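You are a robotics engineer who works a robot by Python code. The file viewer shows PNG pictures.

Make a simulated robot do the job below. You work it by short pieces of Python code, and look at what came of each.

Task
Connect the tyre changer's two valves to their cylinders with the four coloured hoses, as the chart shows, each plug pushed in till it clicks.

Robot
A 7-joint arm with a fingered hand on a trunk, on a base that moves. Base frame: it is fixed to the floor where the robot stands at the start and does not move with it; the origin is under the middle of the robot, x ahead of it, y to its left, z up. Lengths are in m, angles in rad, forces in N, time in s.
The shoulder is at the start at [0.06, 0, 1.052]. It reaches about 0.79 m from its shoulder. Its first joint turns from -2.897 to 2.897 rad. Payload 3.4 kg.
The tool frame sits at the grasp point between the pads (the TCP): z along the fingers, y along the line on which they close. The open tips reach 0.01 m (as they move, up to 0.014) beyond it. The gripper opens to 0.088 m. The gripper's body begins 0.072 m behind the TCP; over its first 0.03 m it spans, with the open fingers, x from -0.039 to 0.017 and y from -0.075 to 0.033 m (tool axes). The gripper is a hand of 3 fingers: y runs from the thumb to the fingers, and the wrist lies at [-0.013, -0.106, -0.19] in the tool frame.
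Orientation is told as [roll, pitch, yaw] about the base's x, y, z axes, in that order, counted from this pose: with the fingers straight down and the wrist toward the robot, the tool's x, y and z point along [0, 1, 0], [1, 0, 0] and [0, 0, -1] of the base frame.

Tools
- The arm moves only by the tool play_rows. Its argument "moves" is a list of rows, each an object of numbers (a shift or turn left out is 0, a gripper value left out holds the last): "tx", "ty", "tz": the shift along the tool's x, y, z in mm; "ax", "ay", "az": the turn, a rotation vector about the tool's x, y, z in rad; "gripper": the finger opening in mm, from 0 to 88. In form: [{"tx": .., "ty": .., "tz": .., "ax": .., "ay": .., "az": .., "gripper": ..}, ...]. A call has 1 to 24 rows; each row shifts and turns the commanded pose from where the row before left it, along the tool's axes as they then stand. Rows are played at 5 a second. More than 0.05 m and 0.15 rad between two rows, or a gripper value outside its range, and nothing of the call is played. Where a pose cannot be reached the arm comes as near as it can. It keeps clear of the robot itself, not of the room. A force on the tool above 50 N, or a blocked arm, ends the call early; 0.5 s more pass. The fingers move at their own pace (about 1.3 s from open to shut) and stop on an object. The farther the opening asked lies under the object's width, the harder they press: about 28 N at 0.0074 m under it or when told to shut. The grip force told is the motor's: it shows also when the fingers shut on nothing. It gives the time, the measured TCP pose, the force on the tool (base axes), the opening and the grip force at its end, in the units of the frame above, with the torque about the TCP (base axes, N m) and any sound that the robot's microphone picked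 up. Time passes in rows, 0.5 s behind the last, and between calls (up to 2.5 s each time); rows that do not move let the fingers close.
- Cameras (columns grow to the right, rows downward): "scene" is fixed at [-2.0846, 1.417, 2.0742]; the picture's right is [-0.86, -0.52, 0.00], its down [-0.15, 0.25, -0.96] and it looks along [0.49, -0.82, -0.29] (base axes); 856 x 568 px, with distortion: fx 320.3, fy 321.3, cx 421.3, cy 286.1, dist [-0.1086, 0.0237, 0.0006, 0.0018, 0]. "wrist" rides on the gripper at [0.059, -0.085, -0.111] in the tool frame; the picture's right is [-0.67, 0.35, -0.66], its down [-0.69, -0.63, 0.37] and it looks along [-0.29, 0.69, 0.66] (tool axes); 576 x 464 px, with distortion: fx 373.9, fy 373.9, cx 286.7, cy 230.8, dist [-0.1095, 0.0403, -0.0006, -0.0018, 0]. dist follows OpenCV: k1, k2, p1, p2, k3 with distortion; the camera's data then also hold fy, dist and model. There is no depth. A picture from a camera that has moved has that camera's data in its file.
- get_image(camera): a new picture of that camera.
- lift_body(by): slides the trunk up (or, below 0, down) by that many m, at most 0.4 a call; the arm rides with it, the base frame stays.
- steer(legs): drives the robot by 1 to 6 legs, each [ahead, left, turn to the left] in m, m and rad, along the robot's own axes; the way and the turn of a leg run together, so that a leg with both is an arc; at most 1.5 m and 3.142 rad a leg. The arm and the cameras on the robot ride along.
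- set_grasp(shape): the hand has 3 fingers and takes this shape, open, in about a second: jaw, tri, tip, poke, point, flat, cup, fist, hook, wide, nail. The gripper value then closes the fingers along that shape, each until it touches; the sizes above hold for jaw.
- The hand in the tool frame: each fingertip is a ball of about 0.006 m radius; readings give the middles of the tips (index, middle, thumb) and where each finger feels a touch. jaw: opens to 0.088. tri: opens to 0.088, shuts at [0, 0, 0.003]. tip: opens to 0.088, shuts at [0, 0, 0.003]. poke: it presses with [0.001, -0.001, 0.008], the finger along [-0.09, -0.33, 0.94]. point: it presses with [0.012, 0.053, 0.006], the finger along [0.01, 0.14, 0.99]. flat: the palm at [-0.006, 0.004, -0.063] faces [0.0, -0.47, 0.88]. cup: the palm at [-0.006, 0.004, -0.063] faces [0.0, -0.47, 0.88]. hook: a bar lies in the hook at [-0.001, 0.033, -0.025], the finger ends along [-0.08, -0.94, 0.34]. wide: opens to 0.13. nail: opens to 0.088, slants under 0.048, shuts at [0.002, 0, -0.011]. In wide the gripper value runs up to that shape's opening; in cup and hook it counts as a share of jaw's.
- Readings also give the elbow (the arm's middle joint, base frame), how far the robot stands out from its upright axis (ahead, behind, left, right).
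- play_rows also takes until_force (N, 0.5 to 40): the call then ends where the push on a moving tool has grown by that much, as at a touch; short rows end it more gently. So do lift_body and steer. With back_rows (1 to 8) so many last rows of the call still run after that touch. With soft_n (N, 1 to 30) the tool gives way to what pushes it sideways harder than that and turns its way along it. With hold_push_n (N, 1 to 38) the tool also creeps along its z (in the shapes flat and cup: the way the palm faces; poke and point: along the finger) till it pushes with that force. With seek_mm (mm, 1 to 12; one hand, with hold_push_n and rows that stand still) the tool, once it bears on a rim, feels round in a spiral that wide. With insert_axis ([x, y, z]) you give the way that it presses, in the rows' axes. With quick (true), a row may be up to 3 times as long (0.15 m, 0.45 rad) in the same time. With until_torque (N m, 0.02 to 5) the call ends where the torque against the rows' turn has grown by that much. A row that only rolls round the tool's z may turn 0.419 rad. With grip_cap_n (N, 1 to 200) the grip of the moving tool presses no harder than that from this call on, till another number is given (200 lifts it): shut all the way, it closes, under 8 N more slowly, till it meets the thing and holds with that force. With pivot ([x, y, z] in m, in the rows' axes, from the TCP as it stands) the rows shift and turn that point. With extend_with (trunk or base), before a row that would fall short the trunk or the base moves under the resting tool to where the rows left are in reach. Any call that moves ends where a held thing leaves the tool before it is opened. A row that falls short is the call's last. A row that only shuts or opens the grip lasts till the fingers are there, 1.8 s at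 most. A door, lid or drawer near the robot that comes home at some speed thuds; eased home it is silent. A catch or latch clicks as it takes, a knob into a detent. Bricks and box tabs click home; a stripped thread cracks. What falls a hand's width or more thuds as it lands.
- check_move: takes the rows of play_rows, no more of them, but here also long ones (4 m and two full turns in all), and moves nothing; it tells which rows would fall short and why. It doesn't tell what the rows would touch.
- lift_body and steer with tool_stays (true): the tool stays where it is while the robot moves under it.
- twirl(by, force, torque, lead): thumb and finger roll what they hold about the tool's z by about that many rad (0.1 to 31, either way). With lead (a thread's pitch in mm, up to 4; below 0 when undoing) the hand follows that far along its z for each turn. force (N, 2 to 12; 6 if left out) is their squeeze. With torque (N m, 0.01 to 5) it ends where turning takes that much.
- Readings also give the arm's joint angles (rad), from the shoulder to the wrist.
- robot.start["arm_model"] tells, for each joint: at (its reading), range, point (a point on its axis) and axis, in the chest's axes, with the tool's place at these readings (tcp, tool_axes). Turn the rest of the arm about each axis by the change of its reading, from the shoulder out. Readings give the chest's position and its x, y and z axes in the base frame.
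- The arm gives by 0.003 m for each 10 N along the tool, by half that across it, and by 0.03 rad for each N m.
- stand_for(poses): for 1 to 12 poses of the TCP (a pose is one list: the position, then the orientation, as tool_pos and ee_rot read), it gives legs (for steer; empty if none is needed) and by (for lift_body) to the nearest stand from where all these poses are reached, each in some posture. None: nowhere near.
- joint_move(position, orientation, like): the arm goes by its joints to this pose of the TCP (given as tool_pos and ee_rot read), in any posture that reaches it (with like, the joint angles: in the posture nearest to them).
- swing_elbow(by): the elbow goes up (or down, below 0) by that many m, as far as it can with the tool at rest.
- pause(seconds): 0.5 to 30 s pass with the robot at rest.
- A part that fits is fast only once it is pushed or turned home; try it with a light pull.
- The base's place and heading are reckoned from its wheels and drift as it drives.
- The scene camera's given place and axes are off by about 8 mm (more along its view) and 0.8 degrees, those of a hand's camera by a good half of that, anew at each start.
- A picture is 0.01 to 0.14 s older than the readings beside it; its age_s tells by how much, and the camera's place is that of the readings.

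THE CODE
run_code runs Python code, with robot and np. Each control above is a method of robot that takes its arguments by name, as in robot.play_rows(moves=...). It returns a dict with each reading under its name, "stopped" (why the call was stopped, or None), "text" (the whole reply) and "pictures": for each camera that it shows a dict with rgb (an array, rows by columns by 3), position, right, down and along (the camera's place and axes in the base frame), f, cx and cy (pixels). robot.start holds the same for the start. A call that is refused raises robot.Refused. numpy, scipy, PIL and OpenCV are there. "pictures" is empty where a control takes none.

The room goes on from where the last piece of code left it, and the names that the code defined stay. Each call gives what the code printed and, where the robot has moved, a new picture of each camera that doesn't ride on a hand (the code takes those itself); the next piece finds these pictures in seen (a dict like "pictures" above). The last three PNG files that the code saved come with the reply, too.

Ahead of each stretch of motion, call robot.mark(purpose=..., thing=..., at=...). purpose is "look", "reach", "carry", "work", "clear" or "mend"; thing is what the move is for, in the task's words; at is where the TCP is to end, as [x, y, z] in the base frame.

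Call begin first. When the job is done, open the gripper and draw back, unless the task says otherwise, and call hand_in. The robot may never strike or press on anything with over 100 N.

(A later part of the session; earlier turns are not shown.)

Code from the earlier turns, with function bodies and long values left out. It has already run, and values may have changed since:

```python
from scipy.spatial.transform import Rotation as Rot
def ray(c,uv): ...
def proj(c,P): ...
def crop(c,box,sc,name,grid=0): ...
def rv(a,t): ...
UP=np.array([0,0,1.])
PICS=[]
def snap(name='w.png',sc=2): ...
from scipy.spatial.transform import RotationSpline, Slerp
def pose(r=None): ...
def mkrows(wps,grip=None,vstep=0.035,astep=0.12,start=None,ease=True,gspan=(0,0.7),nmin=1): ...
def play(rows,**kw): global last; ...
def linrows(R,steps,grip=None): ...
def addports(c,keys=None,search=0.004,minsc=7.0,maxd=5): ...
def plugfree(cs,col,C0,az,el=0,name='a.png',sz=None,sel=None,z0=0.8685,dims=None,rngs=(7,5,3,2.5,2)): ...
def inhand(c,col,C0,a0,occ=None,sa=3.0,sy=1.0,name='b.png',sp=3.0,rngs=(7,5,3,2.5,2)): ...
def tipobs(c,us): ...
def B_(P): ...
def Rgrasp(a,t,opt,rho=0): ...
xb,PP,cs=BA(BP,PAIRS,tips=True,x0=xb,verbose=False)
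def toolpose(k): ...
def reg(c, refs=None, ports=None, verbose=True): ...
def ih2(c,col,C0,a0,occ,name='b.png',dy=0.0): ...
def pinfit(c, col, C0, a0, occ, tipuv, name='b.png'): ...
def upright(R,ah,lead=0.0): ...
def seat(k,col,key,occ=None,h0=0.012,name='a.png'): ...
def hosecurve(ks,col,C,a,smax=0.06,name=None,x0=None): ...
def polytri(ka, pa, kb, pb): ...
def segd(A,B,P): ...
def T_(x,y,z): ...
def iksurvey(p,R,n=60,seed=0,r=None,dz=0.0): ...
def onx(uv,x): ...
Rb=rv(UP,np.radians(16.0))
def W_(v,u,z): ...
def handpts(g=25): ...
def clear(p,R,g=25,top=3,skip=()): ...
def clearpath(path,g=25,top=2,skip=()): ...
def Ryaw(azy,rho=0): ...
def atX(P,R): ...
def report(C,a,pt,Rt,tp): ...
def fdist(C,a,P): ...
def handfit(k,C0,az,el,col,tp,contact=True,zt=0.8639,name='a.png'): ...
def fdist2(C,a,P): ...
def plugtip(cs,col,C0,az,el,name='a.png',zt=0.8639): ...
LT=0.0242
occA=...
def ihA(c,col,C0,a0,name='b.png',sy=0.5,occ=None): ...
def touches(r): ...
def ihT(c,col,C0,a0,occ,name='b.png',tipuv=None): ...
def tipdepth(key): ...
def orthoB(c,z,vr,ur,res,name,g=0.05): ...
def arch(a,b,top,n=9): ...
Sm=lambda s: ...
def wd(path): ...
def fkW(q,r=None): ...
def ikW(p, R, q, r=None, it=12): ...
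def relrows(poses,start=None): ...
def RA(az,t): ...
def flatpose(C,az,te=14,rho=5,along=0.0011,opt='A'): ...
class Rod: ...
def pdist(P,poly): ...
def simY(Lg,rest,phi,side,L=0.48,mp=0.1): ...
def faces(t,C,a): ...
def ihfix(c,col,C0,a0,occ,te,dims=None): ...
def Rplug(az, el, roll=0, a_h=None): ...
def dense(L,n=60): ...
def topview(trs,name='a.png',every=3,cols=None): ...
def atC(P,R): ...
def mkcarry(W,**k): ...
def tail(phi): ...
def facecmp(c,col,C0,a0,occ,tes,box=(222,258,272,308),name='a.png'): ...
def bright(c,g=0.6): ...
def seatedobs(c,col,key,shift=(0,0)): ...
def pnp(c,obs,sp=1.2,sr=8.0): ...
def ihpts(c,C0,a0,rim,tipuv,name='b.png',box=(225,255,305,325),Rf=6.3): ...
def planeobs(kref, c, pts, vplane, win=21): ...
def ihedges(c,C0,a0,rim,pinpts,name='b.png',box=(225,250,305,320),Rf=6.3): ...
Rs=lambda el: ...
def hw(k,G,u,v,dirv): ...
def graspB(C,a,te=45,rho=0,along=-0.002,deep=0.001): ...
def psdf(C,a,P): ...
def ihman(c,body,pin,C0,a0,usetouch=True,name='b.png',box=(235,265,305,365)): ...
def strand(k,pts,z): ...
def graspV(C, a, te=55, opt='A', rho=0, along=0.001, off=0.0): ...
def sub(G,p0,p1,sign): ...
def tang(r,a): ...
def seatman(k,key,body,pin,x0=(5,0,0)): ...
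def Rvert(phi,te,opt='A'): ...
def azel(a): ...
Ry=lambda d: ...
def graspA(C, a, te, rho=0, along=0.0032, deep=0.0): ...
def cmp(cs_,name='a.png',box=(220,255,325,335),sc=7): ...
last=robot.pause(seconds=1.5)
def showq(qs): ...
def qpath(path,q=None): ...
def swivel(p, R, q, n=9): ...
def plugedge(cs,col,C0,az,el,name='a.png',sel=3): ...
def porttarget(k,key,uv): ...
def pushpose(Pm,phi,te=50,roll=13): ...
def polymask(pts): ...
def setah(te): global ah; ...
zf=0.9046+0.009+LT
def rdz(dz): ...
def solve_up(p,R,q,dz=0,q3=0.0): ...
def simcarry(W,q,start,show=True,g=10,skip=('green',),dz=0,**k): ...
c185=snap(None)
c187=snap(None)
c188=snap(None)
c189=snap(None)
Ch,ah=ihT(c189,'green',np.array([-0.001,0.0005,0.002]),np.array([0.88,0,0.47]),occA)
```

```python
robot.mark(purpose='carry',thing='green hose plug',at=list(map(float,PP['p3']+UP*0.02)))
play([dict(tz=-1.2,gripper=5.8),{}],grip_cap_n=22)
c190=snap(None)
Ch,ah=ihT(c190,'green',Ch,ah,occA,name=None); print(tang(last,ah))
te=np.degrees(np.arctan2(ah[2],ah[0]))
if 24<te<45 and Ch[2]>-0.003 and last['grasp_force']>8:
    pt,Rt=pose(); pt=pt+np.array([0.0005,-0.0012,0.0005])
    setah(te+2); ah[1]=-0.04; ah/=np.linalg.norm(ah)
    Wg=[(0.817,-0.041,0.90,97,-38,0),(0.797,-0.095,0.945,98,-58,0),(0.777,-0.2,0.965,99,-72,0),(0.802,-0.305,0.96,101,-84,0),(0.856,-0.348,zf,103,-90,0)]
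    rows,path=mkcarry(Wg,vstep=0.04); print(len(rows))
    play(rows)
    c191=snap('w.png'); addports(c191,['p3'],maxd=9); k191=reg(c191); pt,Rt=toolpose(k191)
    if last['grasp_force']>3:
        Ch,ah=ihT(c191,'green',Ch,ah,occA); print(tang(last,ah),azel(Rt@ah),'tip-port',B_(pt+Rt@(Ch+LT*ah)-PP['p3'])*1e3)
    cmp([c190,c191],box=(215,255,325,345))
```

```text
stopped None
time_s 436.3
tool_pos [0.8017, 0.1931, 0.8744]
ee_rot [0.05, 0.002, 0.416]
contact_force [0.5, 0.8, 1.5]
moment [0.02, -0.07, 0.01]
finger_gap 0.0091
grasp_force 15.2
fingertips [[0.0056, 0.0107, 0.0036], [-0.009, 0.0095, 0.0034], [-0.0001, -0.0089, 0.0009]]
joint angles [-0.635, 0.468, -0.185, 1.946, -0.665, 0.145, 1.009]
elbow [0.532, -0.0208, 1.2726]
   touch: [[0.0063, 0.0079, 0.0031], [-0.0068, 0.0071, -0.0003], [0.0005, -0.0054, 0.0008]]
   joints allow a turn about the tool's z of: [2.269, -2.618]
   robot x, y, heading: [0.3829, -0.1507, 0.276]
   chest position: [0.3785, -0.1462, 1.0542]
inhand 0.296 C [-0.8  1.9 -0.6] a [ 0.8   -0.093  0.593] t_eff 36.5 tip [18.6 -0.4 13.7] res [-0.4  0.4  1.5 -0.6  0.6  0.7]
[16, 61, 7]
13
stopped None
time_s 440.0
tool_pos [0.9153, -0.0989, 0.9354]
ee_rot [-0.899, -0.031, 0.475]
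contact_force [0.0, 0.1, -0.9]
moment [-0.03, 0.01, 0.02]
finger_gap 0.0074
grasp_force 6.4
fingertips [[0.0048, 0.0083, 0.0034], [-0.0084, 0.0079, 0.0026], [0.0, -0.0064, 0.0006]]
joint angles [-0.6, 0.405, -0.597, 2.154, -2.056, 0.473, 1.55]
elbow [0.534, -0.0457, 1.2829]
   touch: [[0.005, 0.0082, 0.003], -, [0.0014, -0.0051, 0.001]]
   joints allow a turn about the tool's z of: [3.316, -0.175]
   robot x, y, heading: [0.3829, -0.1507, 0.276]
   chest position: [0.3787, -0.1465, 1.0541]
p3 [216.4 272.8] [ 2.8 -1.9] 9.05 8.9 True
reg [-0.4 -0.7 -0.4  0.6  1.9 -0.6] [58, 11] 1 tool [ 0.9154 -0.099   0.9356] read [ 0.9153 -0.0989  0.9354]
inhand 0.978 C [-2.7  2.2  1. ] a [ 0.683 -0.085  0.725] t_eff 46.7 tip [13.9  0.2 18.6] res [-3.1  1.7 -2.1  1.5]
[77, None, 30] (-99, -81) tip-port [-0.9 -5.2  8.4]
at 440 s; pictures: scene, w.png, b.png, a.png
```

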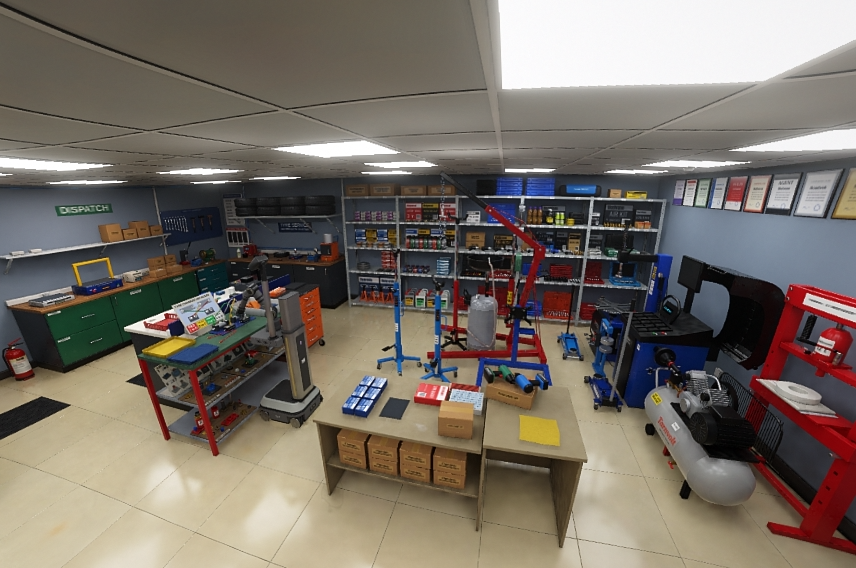

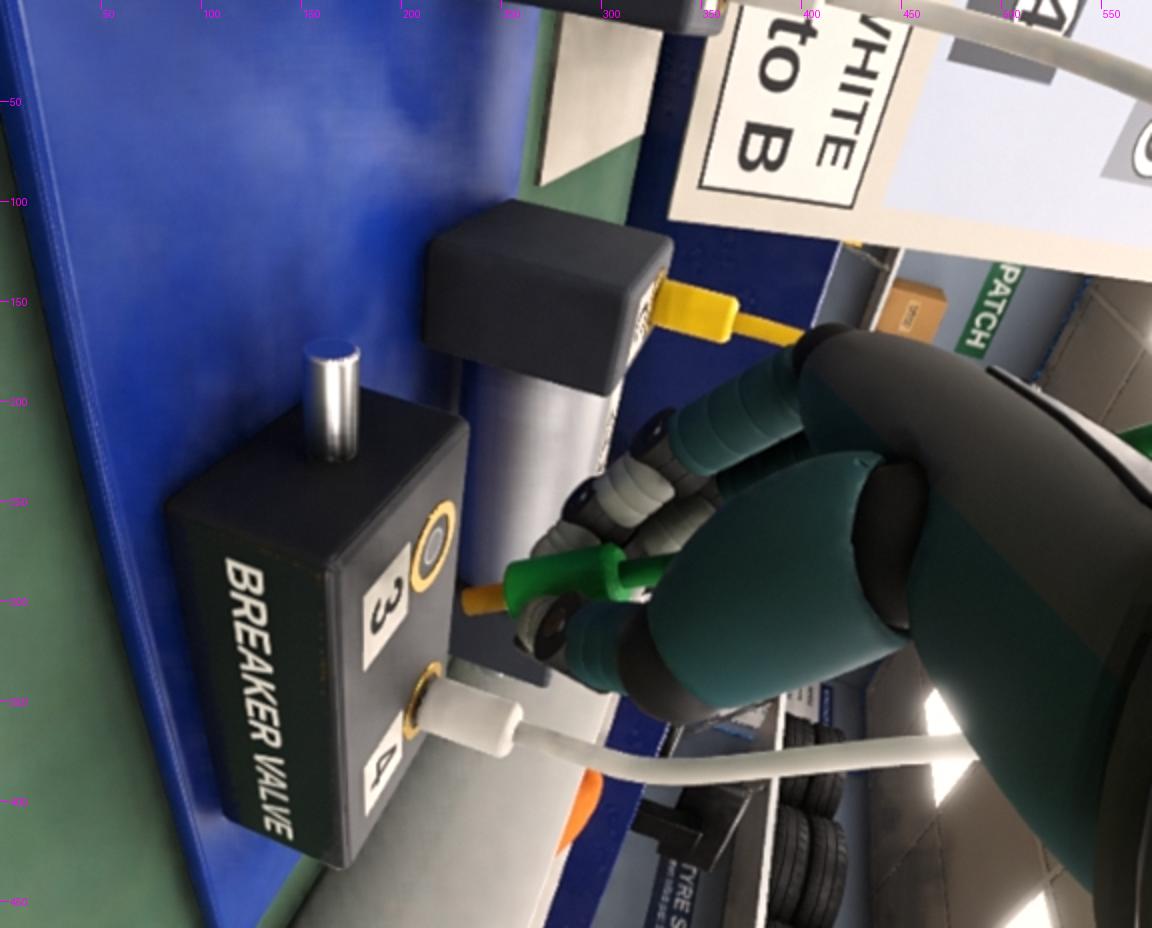

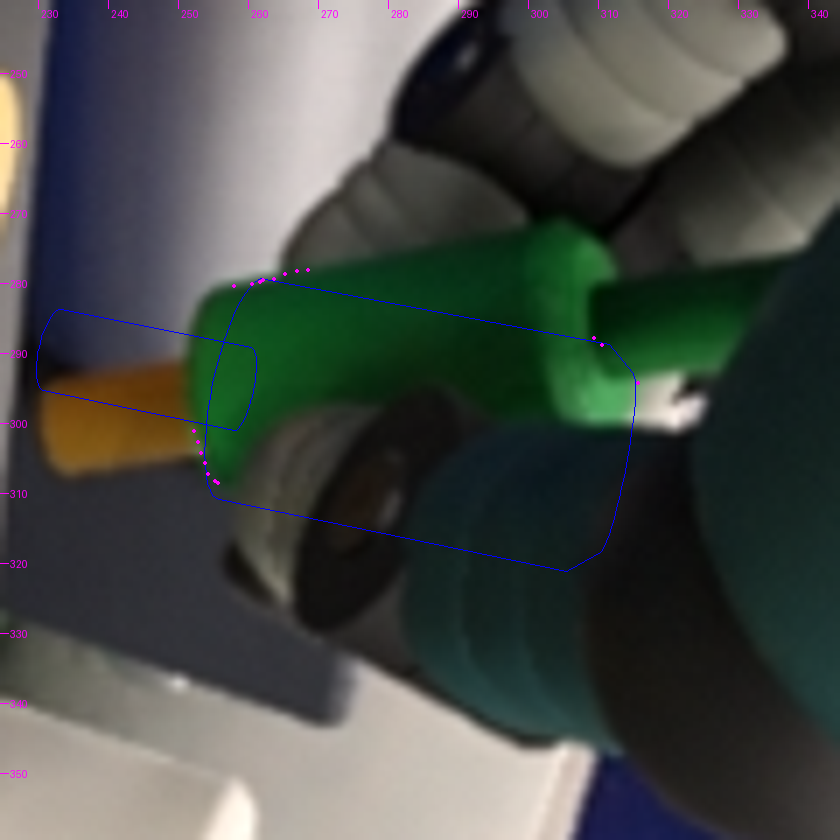

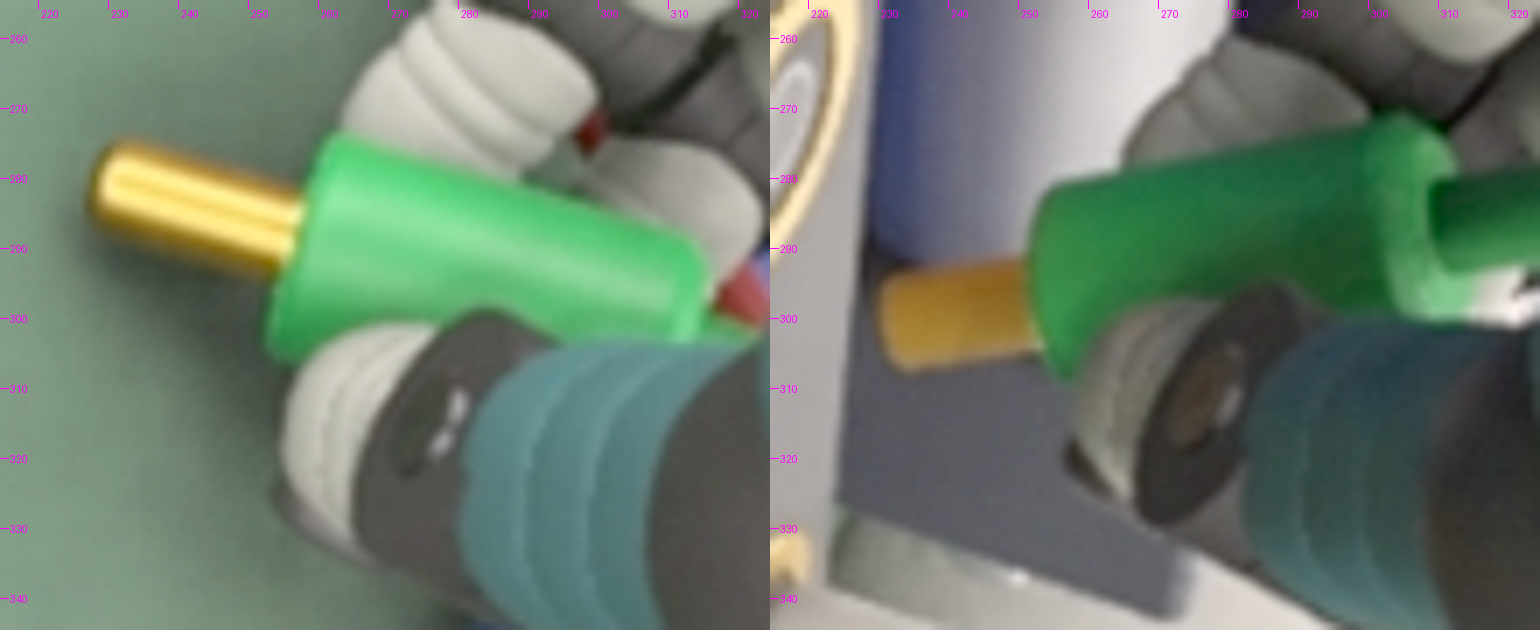

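```python
body=np.array([(255.3,280.6),(267.4,278.1),(281.7,275.3),(296,272.1),(303.9,270.7),(309.6,273.1),(251.7,285.3),(251.1,291),(253.1,303.9),(255.3,308.4)])
pin=np.array([(233.1,293.4),(248.9,291.1),(230.6,296.7),(231.3,303.9),(234.6,307.3),(250.3,304.9)])
a0=np.array([0.4,0.05,0.91]); a0/=np.linalg.norm(a0)
C1,a1=ihman(c191,body,pin,np.array([0.001,0.002,0.0]),a0,name='b.png',box=(220,255,325,335))
C2,a2=ihT(c191,'green',C1,a1,polymask([(255,312),(260,298),(285,293),(300,300),(325,300),(330,380),(270,385)]),name='a.png')
for C_,a_ in ((C1,a1),(C2,a2)):
    report(C_,a_,np.zeros(3),np.eye(3),last['fingertips']); print(azel(Rt@a_),'tip-port',B_(pt+Rt@(C_+LT*a_)-PP['p3'])*1e3)
print(proj(k191,PP['p3']))
```

```text
C [ 1.9  1.9 -3. ] a [ 0.358 -0.219  0.908] te 68.5 tip [10.5 -3.4 19. ] res [ 2.7  1.7 -0.2] rms 1.31 sd [0.3 0.5 0.6 0.8 0.7]
inhand 0.555 C [ 1.3  2.3 -2.5] a [ 0.377 -0.235  0.896] t_eff 67.2 tip [10.4 -3.4 19.1] res [-3.3  1.1 -2.8 -0.1]
 tool C [ 1.9  1.9 -3. ] a [ 0.358 -0.219  0.908] t_eff 68.5
   index along 5.4 dist 7.8 deep -0.4
   middle along 0.1 dist 13.2 deep 11.3
   thumb along 4.4 dist 8.1 deep 3.0
(-100, -58) tip-port [-4.  -8.2 10.7]
 tool C [ 1.3  2.3 -2.5] a [ 0.377 -0.235  0.896] t_eff 67.2
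   index along 5.2 dist 7.5 deep -0.9
   middle along -0.4 dist 12.3 deep 10.6
   thumb along 4.4 dist 8.3 deep 2.3
(-103, -59) tip-port [-3.9 -8.4 10.7]
[215.82388032 273.26479673]
at 440 s; pictures: b.png, a.png
```

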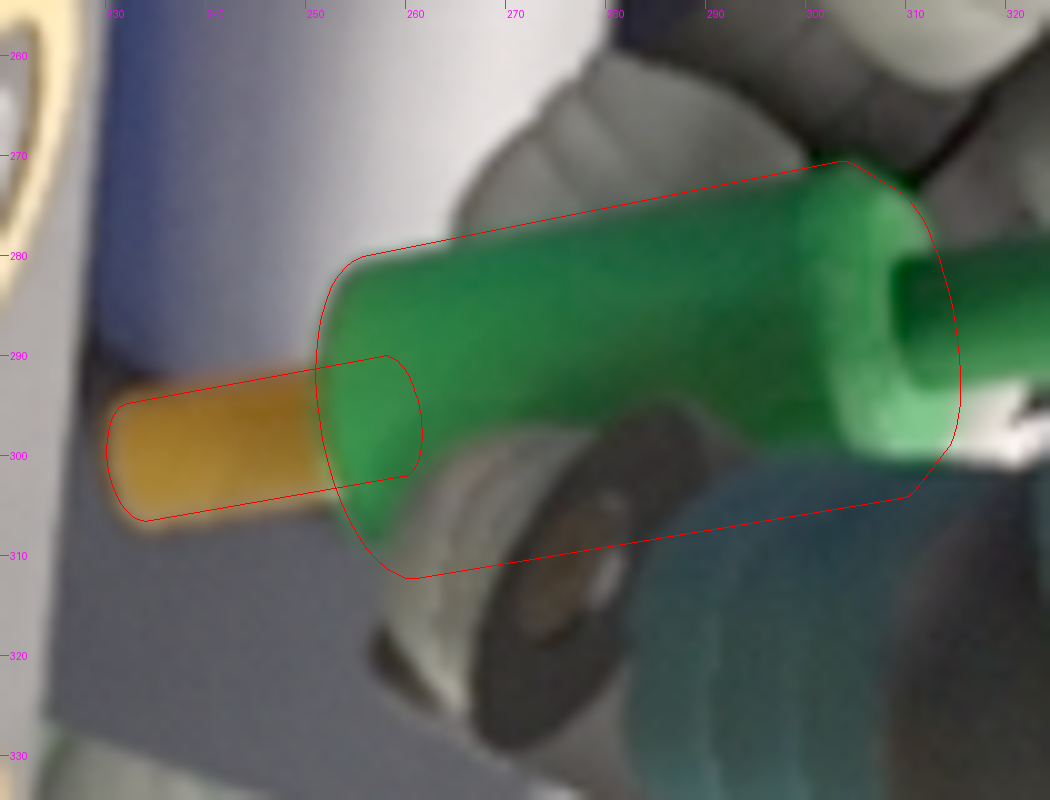

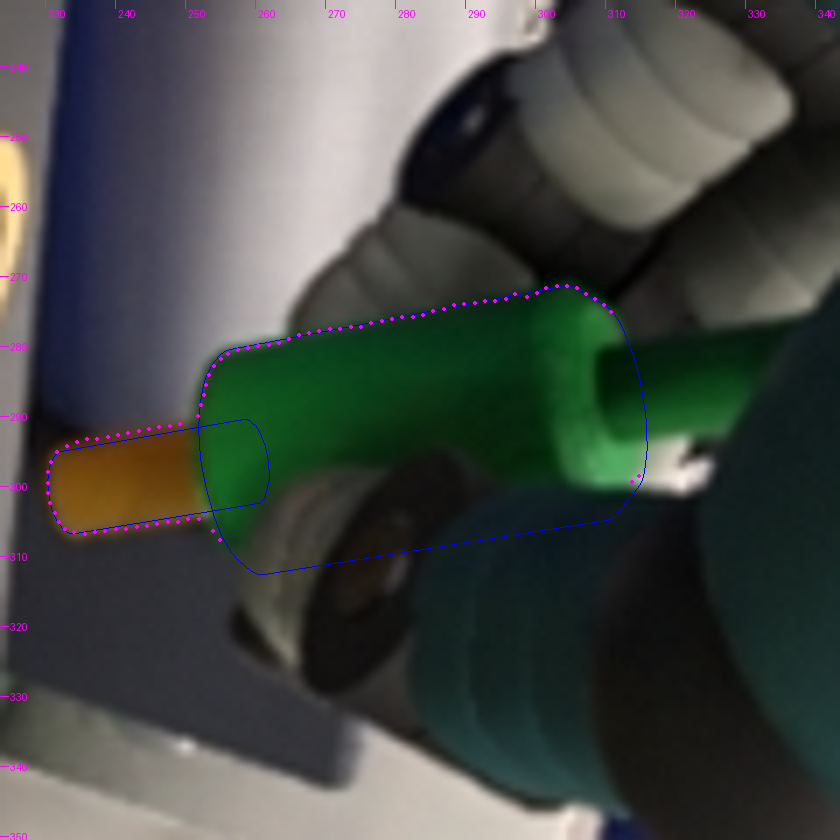

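```python
Ch=(C1+C2)/2; ah=(a1+a2); ah/=np.linalg.norm(ah)
Ru=upright(Rt,ah)
for frac in (1.0,0.75):
  for yaw in (0,-15,-30,20):
    Rf=Slerp([0,1],Rot.from_matrix([Rt,Ru]))(frac).as_matrix(); R=rv(UP,np.radians(yaw))@Rf
    p=PP['p3']+UP*0.003-R@(Ch+LT*ah)
    rows=mkrows([(p,R)],start=(pt,Rt)); q=np.array(last['joint angles']); e=0
    for pp_,RR_ in mkrows.path: q,e,er,P=ikW(pp_,RR_,q,it=15)
    print(frac,yaw,len(rows),q.round(2),round(e,4),round(er,3),solve_up(p,R,q)[0].round(2),[(float(a),b,c) for a,b,c in clear(p-UP*0.012,R,10,3,('green',))])
# where is the white leg now
for uv in [(260,367),(300,384),(340,387),(400,382),(480,372)]:
    d=ray(k191,np.array(uv,float)); o=k191['position']; t=(0.858-B_(o)[0])/(Rb.T@d)[0]; print(uv,B_(o+t*d))
```

```text
1.0 0 7 [ 0.32  0.26  0.13  2.18 -2.86  0.26  2.42] 0.0004 0.017 [ 0.2   0.26  0.    2.18 -2.96  0.25  2.53] [(1.9, 'V34', 'thumb'), (26.2, 'cylCD', 'index'), (27.8, 'w4plug', 'middle')]
1.0 -15 8 [-0.39  0.33 -0.51  2.14 -2.13  0.29  2.06] 0.0 0.0 [ 0.08  0.29  0.    2.14 -2.04  0.4   1.87] [(1.9, 'V34', 'thumb'), (23.5, 'cylCD', 'index'), (24.8, 'w4plug', 'middle')]
1.0 -30 9 [-0.52  0.41 -0.56  2.04 -1.46  0.45  1.67] 0.0 0.0 [-0.02  0.36  0.    2.04 -1.61  0.62  1.68] [(1.9, 'V34', 'thumb'), (22.6, 'cylCD', 'index'), (22.9, 'w4plug', 'middle')]
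1.0 20 8 [ 1.38  0.61  1.15  2.14 -2.86  0.12  1.72] 0.0 0.0 [ 0.36  0.29  0.    2.14 -7.41 -0.41  6.63] [(1.9, 'V34', 'thumb'), (27.8, 'sp34', 'index'), (30.1, 'cylCD', 'middle')]
0.75 0 6 [-0.19  0.28 -0.33  2.18 -2.67  0.28  2.25] 0.0 0.0 [ 0.13  0.27  0.    2.18 -2.52  0.31  2.03] [(2.7, 'V34', 'thumb'), (23.7, 'cylCD', 'index'), (28.0, 'sp34', 'thumb')]
0.75 -15 7 [-0.52  0.38 -0.58  2.1  -1.83  0.34  1.74] 0.0 0.0 [ 0.01  0.32  0.    2.1  -1.86  0.5   1.63] [(2.7, 'V34', 'thumb'), (19.5, 'cylCD', 'index'), (25.6, 'sp34', 'thumb')]
0.75 -30 8 [-0.54  0.47 -0.54  1.97 -1.31  0.55  1.45] 0.0 0.0 [-0.06  0.41  0.    1.97 -1.5   0.72  1.5 ] [(2.7, 'V34', 'thumb'), (17.5, 'cylCD', 'index'), (23.3, 'sp34', 'thumb')]
0.75 20 7 [ 1.29  0.52  1.09  2.18 -2.86  0.23  1.72] 0.0 0.0 [ 0.3   0.27  0.    2.18 -3.93  0.35  3.09] [(2.7, 'V34', 'thumb'), (25.6, 'sp34', 'index'), (30.5, 'cylCD', 'middle')]
(260, 367) [ 0.858  -0.4022  0.9313]
(300, 384) [ 0.858  -0.4041  0.9533]
(340, 387) [ 0.858  -0.3956  0.9722]
(400, 382) [ 0.858  -0.378   0.9962]
(480, 372) [ 0.858  -0.3565  1.0233]
at 440 s; pictures: none, as the robot has not moved
```

```python
T3=porttarget(k191,'p3',np.array([216.4,272.8])); print(B_(T3-PP['p3'])*1e3)
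Rf=Slerp([0,1],Rot.from_matrix([Rt,Ru]))(0.95).as_matrix(); R=rv(UP,np.radians(-15))@Rf
tipT=Ch+LT*ah; tip0=pt+Rt@tipT; tip1=T3+UP*0.0045
ws=[0.1,0.28,0.48,0.68,0.87,1.0]; SL=Slerp([0,1],Rot.from_matrix([Rt,R]))
poses=[(tip0+(tip1-tip0)*w-SL(w).as_matrix()@tipT,SL(w).as_matrix()) for w in ws]
rows=relrows(poses,start=(pt,Rt)); print([round(np.linalg.norm([r['ax'],r['ay'],r['az']]),3) for r in rows])
play(rows)
c192=snap('w.png'); addports(c192,['p3'],maxd=9); k192=reg(c192); pt,Rt=toolpose(k192)
occP=polymask([(255,312),(260,298),(285,293),(300,300),(325,300),(330,380),(270,385)])
C2,a2=ihT(c192,'green',Ch,ah,occP,name='a.png'); print(azel(Rt@a2),'tip-port',B_(pt+Rt@(C2+LT*a2)-PP['p3'])*1e3)
```

```text
[0.2 0.2 0.2]
[np.float64(0.058), np.float64(0.104), np.float64(0.115), np.float64(0.115), np.float64(0.11), np.float64(0.075)]
stopped None
time_s 443.1
tool_pos [0.9177, -0.1001, 0.9308]
ee_rot [-0.41, -0.222, 0.147]
contact_force [0.0, 0.7, -0.9]
moment [-0.05, 0.01, -0.03]
finger_gap 0.0045
grasp_force 0.9
fingertips [[0.005, 0.0081, 0.0044], [-0.0092, 0.0078, 0.0026], [0.0001, -0.0092, 0.002]]
joint angles [-0.417, 0.332, -0.518, 2.131, -2.039, 0.293, 1.967]
elbow [0.5322, -0.0715, 1.2913]
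   touch: [[0.0037, 0.0065, 0.0027], -, [-0.0004, -0.0076, 0.0026]]
   joints allow a turn about the tool's z of: [2.967, -6.109]
   robot x, y, heading: [0.3829, -0.1507, 0.276]
   chest position: [0.3788, -0.1466, 1.0542]
p3 [223.4 302.8] [-0.3 -0.9] 8.93 10.1 True
reg [ 0.  -0.7 -0.7 -1.1 -1.2  1.9] [19, 38, 20, 11] 1 tool [ 0.9181 -0.1012  0.9307] read [ 0.9177 -0.1001  0.9308]
inhand 0.37 C [ 0.4  0.8 -3. ] a [ 0.403 -0.234  0.885] t_eff 65.5 tip [10.2 -4.9 18.4] res [-0.9  0.7 -1.7  1.6]
(122, -89) tip-port [-0.7 -0.4  4.5]
at 443 s; pictures: scene, w.png, a.png
```

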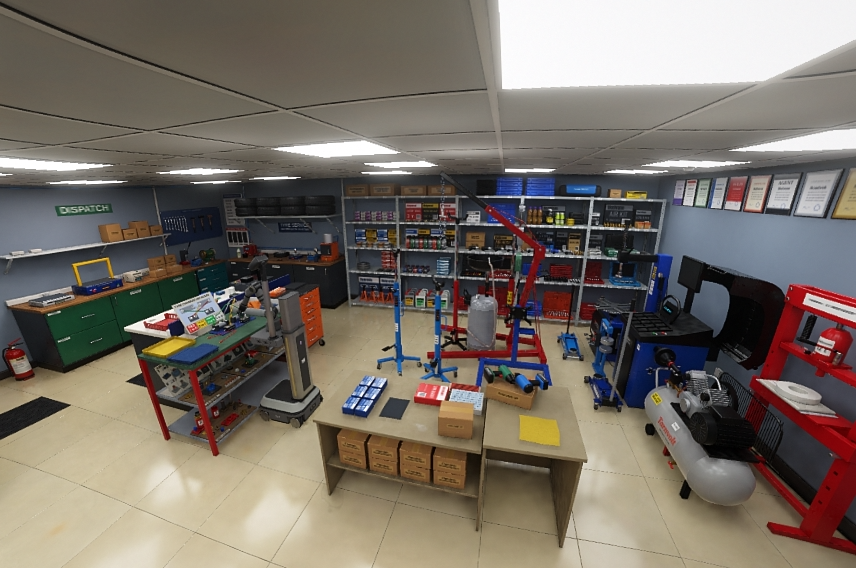

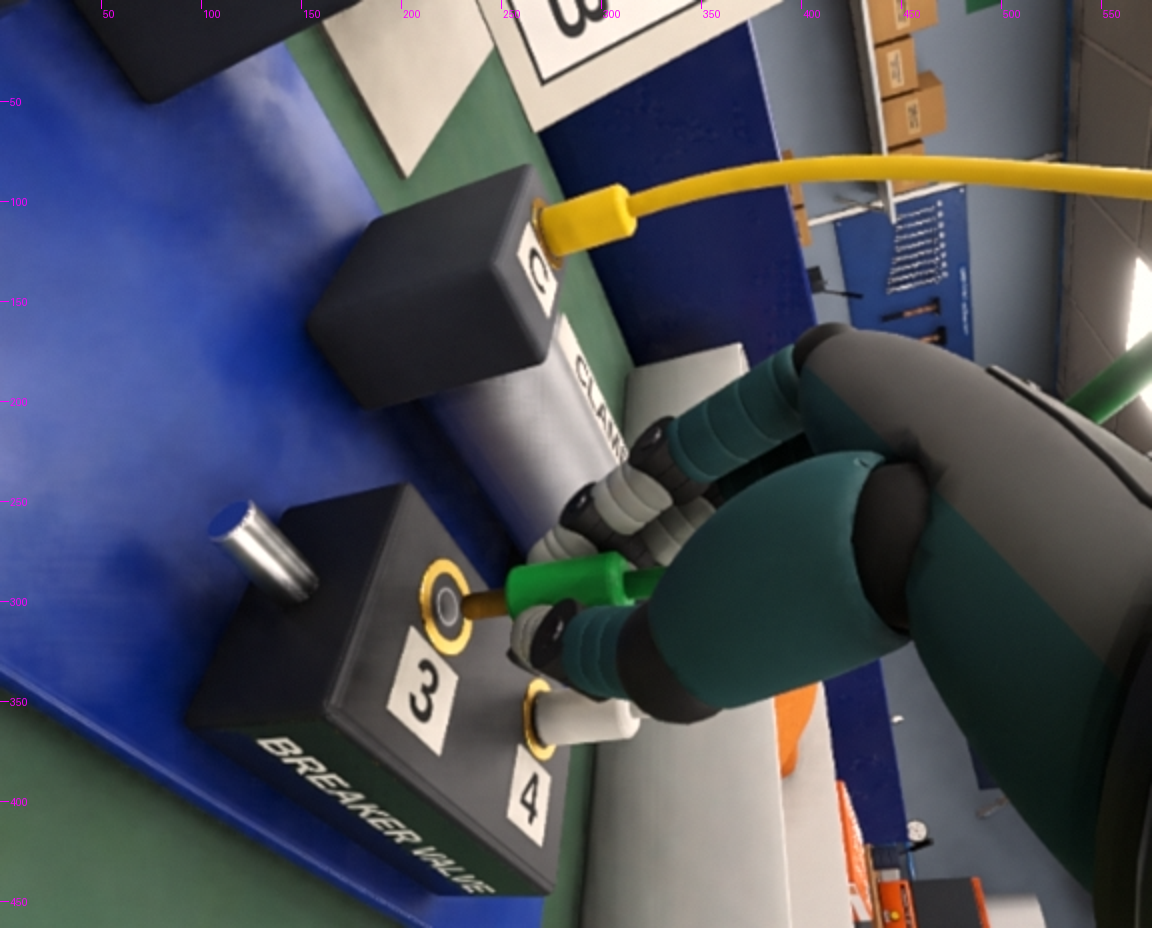

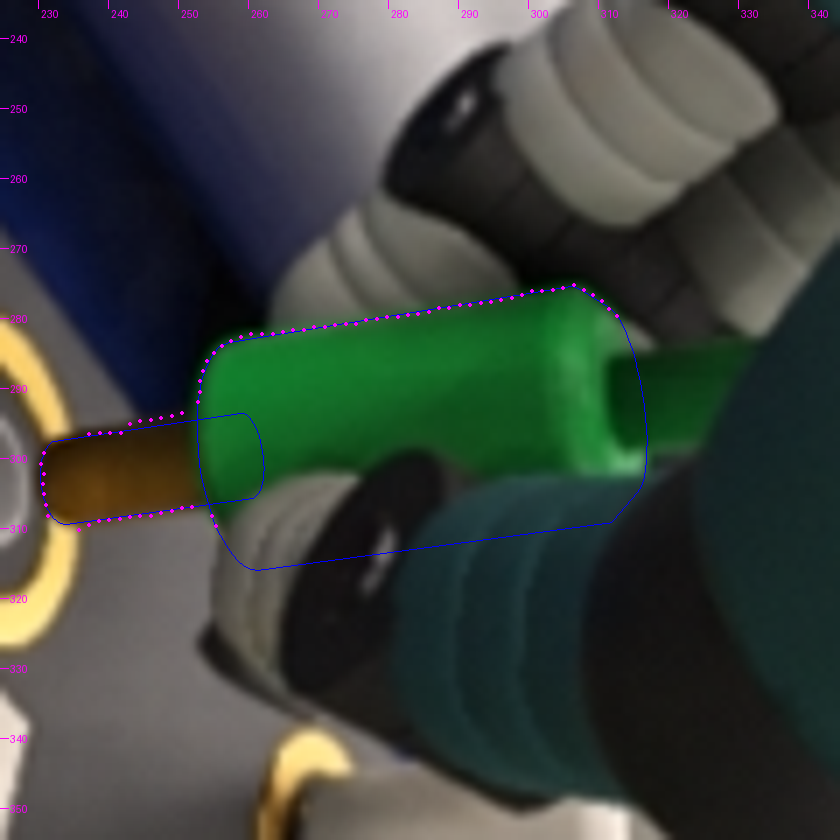

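```python
Ch,ah=C2,a2
T3=porttarget(k192,'p3',np.array([223.4,302.8])); d=T3-(pt+Rt@(Ch+LT*ah)); print(B_(d)*1e3)
robot.mark(purpose='work',thing='green hose plug into port 3',at=list(map(float,pt+d-UP*0.007)))
dh=d.copy(); dh[2]=0
play(linrows(Rt,[dh-UP*0.002]+[-UP*0.002]*4),until_force=4)
c193=snap('w.png'); k193=reg(c193); pt,Rt=toolpose(k193)
C2,a2=ihT(c193,'green',Ch,ah,occP|polymask([(215,280),(250,280),(250,330),(215,330)]),name='a.png'); print(azel(Rt@a2),'tip-port',B_(pt+Rt@(C2+LT*a2)-PP['p3'])*1e3)
```

```text
[ 0.7  0.5 -4.7]
stopped None
time_s 444.5
tool_pos [0.9176, -0.0997, 0.9205]
ee_rot [-0.408, -0.221, 0.146]
contact_force [-0.7, 1.1, -0.7]
moment [-0.02, 0.03, -0.01]
finger_gap 0.0045
grasp_force 0.4
fingertips [[0.005, 0.0081, 0.0044], [-0.0092, 0.0078, 0.0026], [0.0001, -0.0092, 0.002]]
joint angles [-0.384, 0.358, -0.483, 2.129, -2.108, 0.309, 2.047]
elbow [0.5433, -0.0681, 1.2855]
   touch: [[0.0035, 0.0058, 0.0026], -, [0.0005, -0.0064, 0.0029]]
   joints allow a turn about the tool's z of: [2.967, -6.109]
   robot x, y, heading: [0.3829, -0.1507, 0.276]
   chest position: [0.3787, -0.1466, 1.0542]
reg [ 0.   0.  -0.1 -0.9  0.5 -0.4] [182, 36, 8] 0 tool [ 0.9184 -0.1002  0.9208] read [ 0.9176 -0.0997  0.9205]
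inhand 0.41 C [ 0.2  1.  -2.8] a [ 0.397 -0.225  0.89 ] t_eff 65.9 tip [ 9.8 -4.5 18.7] res [-1.1 -0.6 -1.5 -0.4]
(106, -89) tip-port [ 0.2 -0.  -5.4]
at 445 s; pictures: scene, w.png, a.png
```

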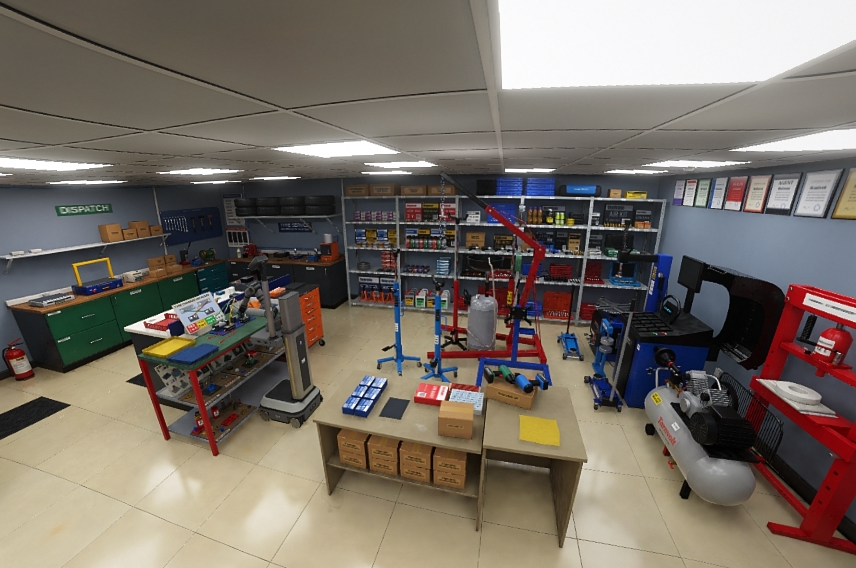

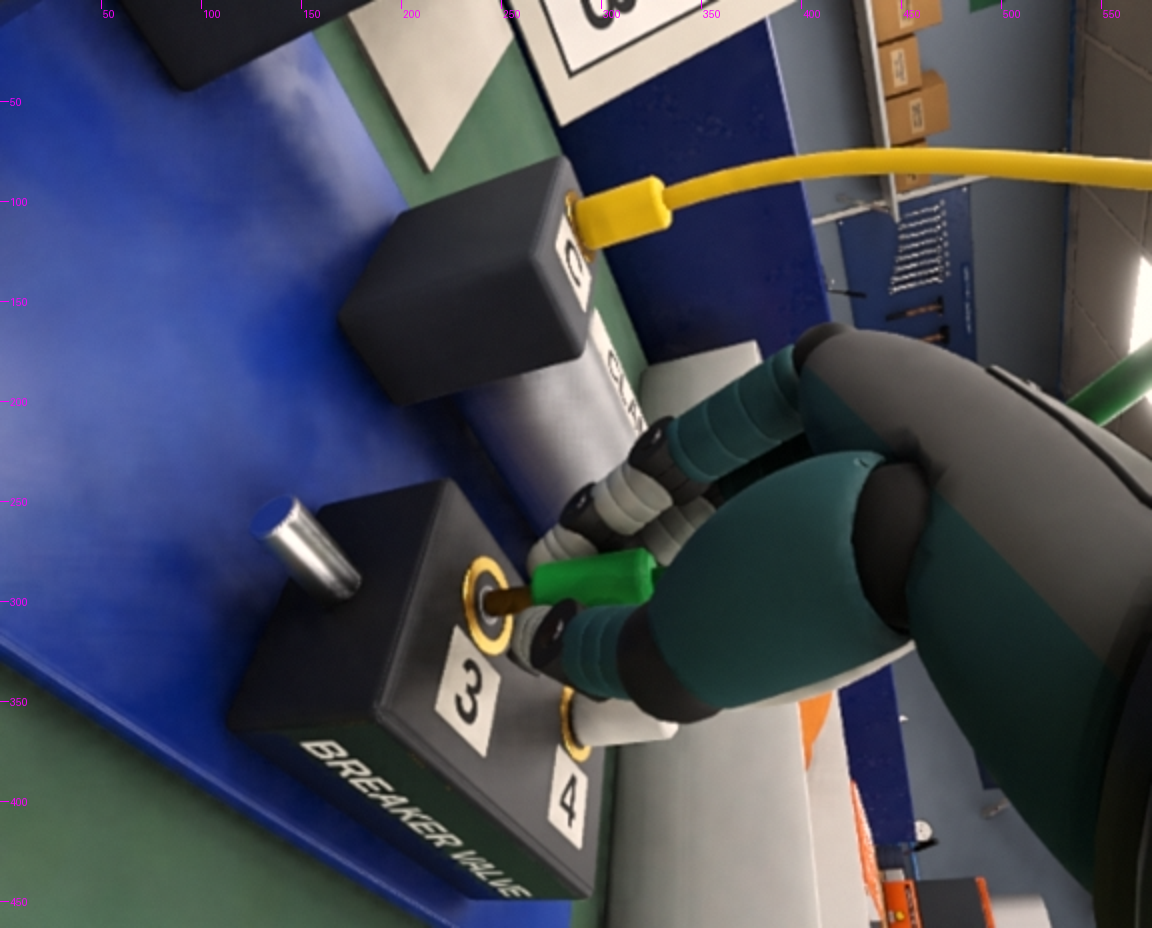

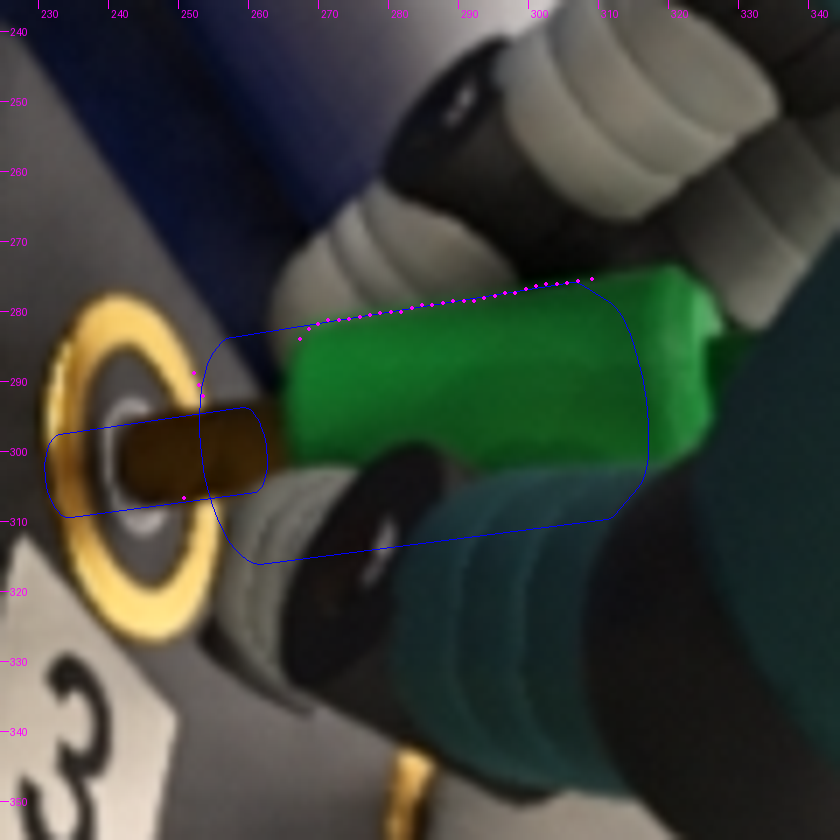

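```python
body=np.array([(273.1,280.6),(296,276.3),(318.9,272.6),(324.6,275.3),(327.4,281.7),(267.1,283.9),(265.4,291.7),(266,300.3)])
pin=np.array([(247.4,294),(261.7,291.7),(241,299.6),(243.1,305),(247.4,306.3),(254.6,305.6)])
C1,a1=ihman(c193,body,pin,Ch-0.0055*ah,ah,name='b.png',box=(225,255,335,335))
addports(c193,['p3'],maxd=9)
print(azel(Rt@a1),'tip-port',B_(pt+Rt@(C1+LT*a1)-PP['p3'])*1e3, proj(k193,PP['p3']), proj(k193,pt+Rt@(C1+LT*a1)))
report(C1,a1,np.zeros(3),np.eye(3),last['fingertips'])
Cs,as_=seatman(k193,'p3',body,pin[[0,1,5]],x0=(0,0,0))
crop(bright(c193,0.45),(228,275,272,330),18,'a.png',5)
```

```text
C [-1.8  2.6 -7.6] a [ 0.426 -0.252  0.869] te 63.9 tip [ 8.5 -3.5 13.4] res [ 0.4 -0.7  1.5] rms 0.86 sd [0.2 0.4 0.5 0.8 0.7]
p3 [244.2 302.2] [-0.4 -0.3] 8.95 9.6 True
(119, -87) tip-port [0.1 1.  0.1] [244.71258914 302.17163946] [243.93413894 300.7343704 ]
 tool C [-1.8  2.6 -7.6] a [ 0.426 -0.252  0.869] t_eff 63.9
   index along 12.0 dist 8.8 deep -0.8
   middle along 4.4 dist 12.9 deep 10.8
   thumb along 12.2 dist 9.4 deep 2.5
depth, tilt v, tilt u [-0.  -1.   1.7  0.5  0.3] 0.8
at 445 s; pictures: b.png, a.png
```

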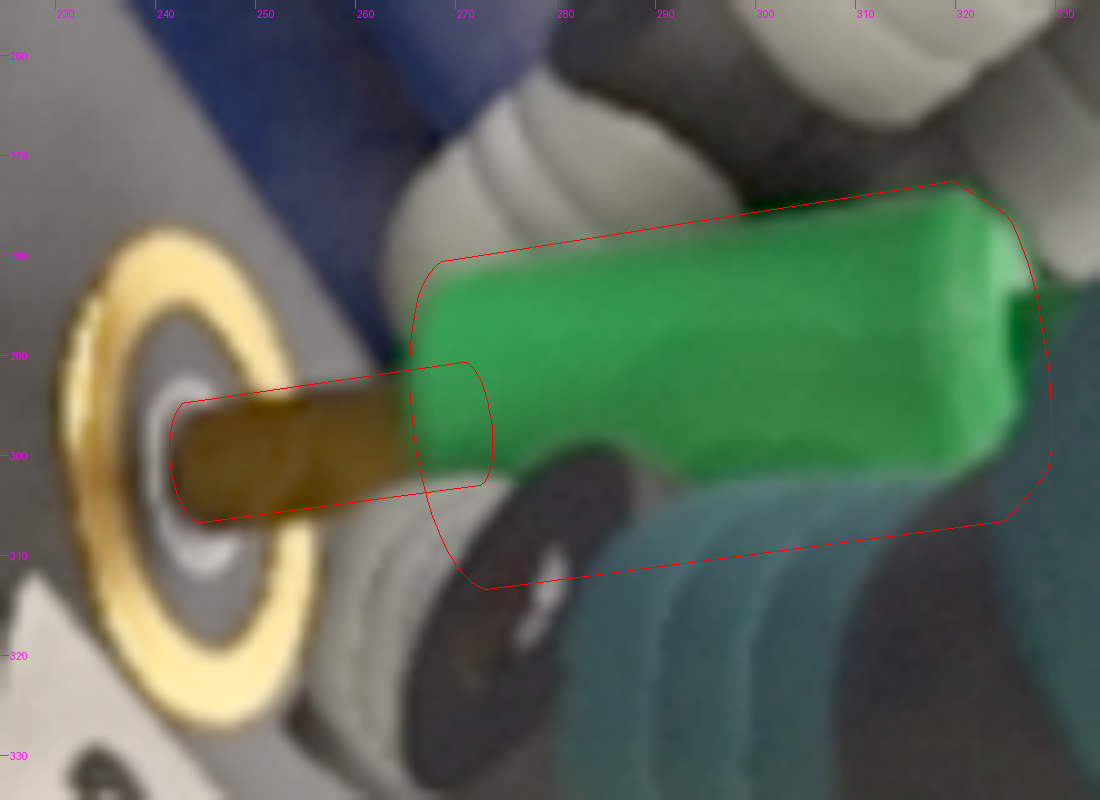

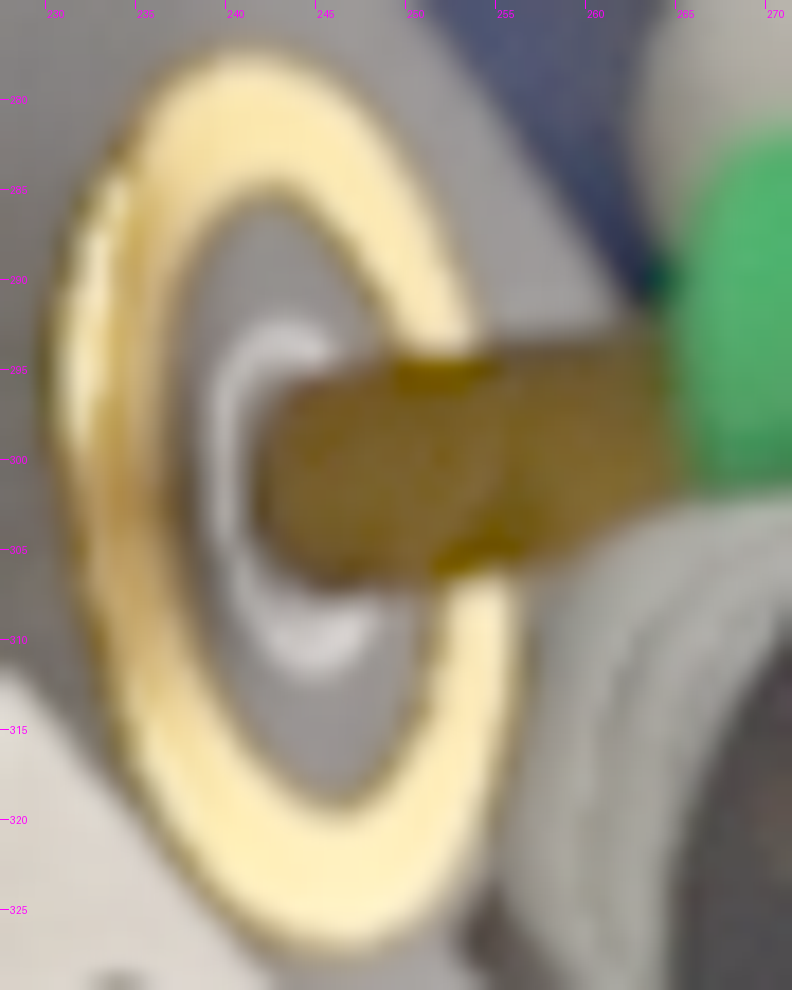

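```python
sel=[]
for i,c in enumerate(PICS):
    r=c['r']; p=np.array(r['tool_pos'])
    for key in ('p2','C','p4','B','A'):
        d=p-PP[key]
        if np.hypot(d[0],d[1])<0.012 and d[2]<0.036 and r['grasp_force']>2 and r['finger_gap']>0.003:
            print(i,key,r['time_s'],round(d[2]*1e3,1),r['contact_force'],r['grasp_force'],r['finger_gap'],(r['stopped'] or '')[:20]); sel.append(i)
```

```text
41 p2 91.4 26.8 [0.7, -1.1, -4.0] 21.5 0.0116 stopped in row 10: t
42 p2 94.3 16.0 [-1.8, -0.8, 10.2] 22.0 0.0125 
43 p2 95.7 19.1 [-2.4, -0.1, -4.1] 21.6 0.0117 
66 C 148.5 35.5 [0.0, 0.0, -0.2] 21.9 0.0069 
67 C 149.6 25.3 [0.7, -0.5, 0.1] 21.9 0.0068 
68 C 151.5 17.3 [-0.9, -2.6, 1.3] 21.8 0.0069 stopped in row 5: th
69 C 153.3 12.0 [-2.4, -0.6, 11.3] 21.9 0.007 
70 C 154.4 8.7 [-3.0, -1.7, 12.8] 22.2 0.007 
71 C 155.7 10.1 [-2.9, -1.3, -6.5] 22.1 0.0068 
79 p4 178.8 22.2 [-0.4, -0.6, -0.4] 15.5 0.0057 
80 p4 180.4 17.1 [-0.3, 1.0, 4.0] 18.9 0.0062 stopped in row 5: th
81 p4 182.3 20.4 [2.9, 0.7, 1.6] 21.9 0.0066 stopped in row 5: th
82 p4 182.3 20.4 [2.9, 0.7, 1.6] 21.9 0.0066 stopped in row 5: th
124 B 286.8 13.4 [-6.8, -1.2, 9.0] 20.0 0.0044 
125 B 287.8 13.1 [-13.3, -2.4, 15.2] 20.2 0.0045 
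158 A 367.8 34.4 [-0.3, -0.2, -0.5] 15.6 0.0072 
165 A 384.5 30.0 [-0.6, -0.8, 0.1] 16.7 0.0101 
166 A 387.1 20.5 [0.0, -1.1, -0.8] 14.8 0.0088 stopped in row 9: th
167 A 389.1 11.4 [1.4, -3.6, 7.9] 8.5 0.0079
at 445 s; pictures: none, as the robot has not moved
```

```python
cmp([PICS[i] for i in (165,166,167,80,67,68)],box=(205,250,325,345),sc=5)
```

```text
at 445 s; pictures: a.png
```

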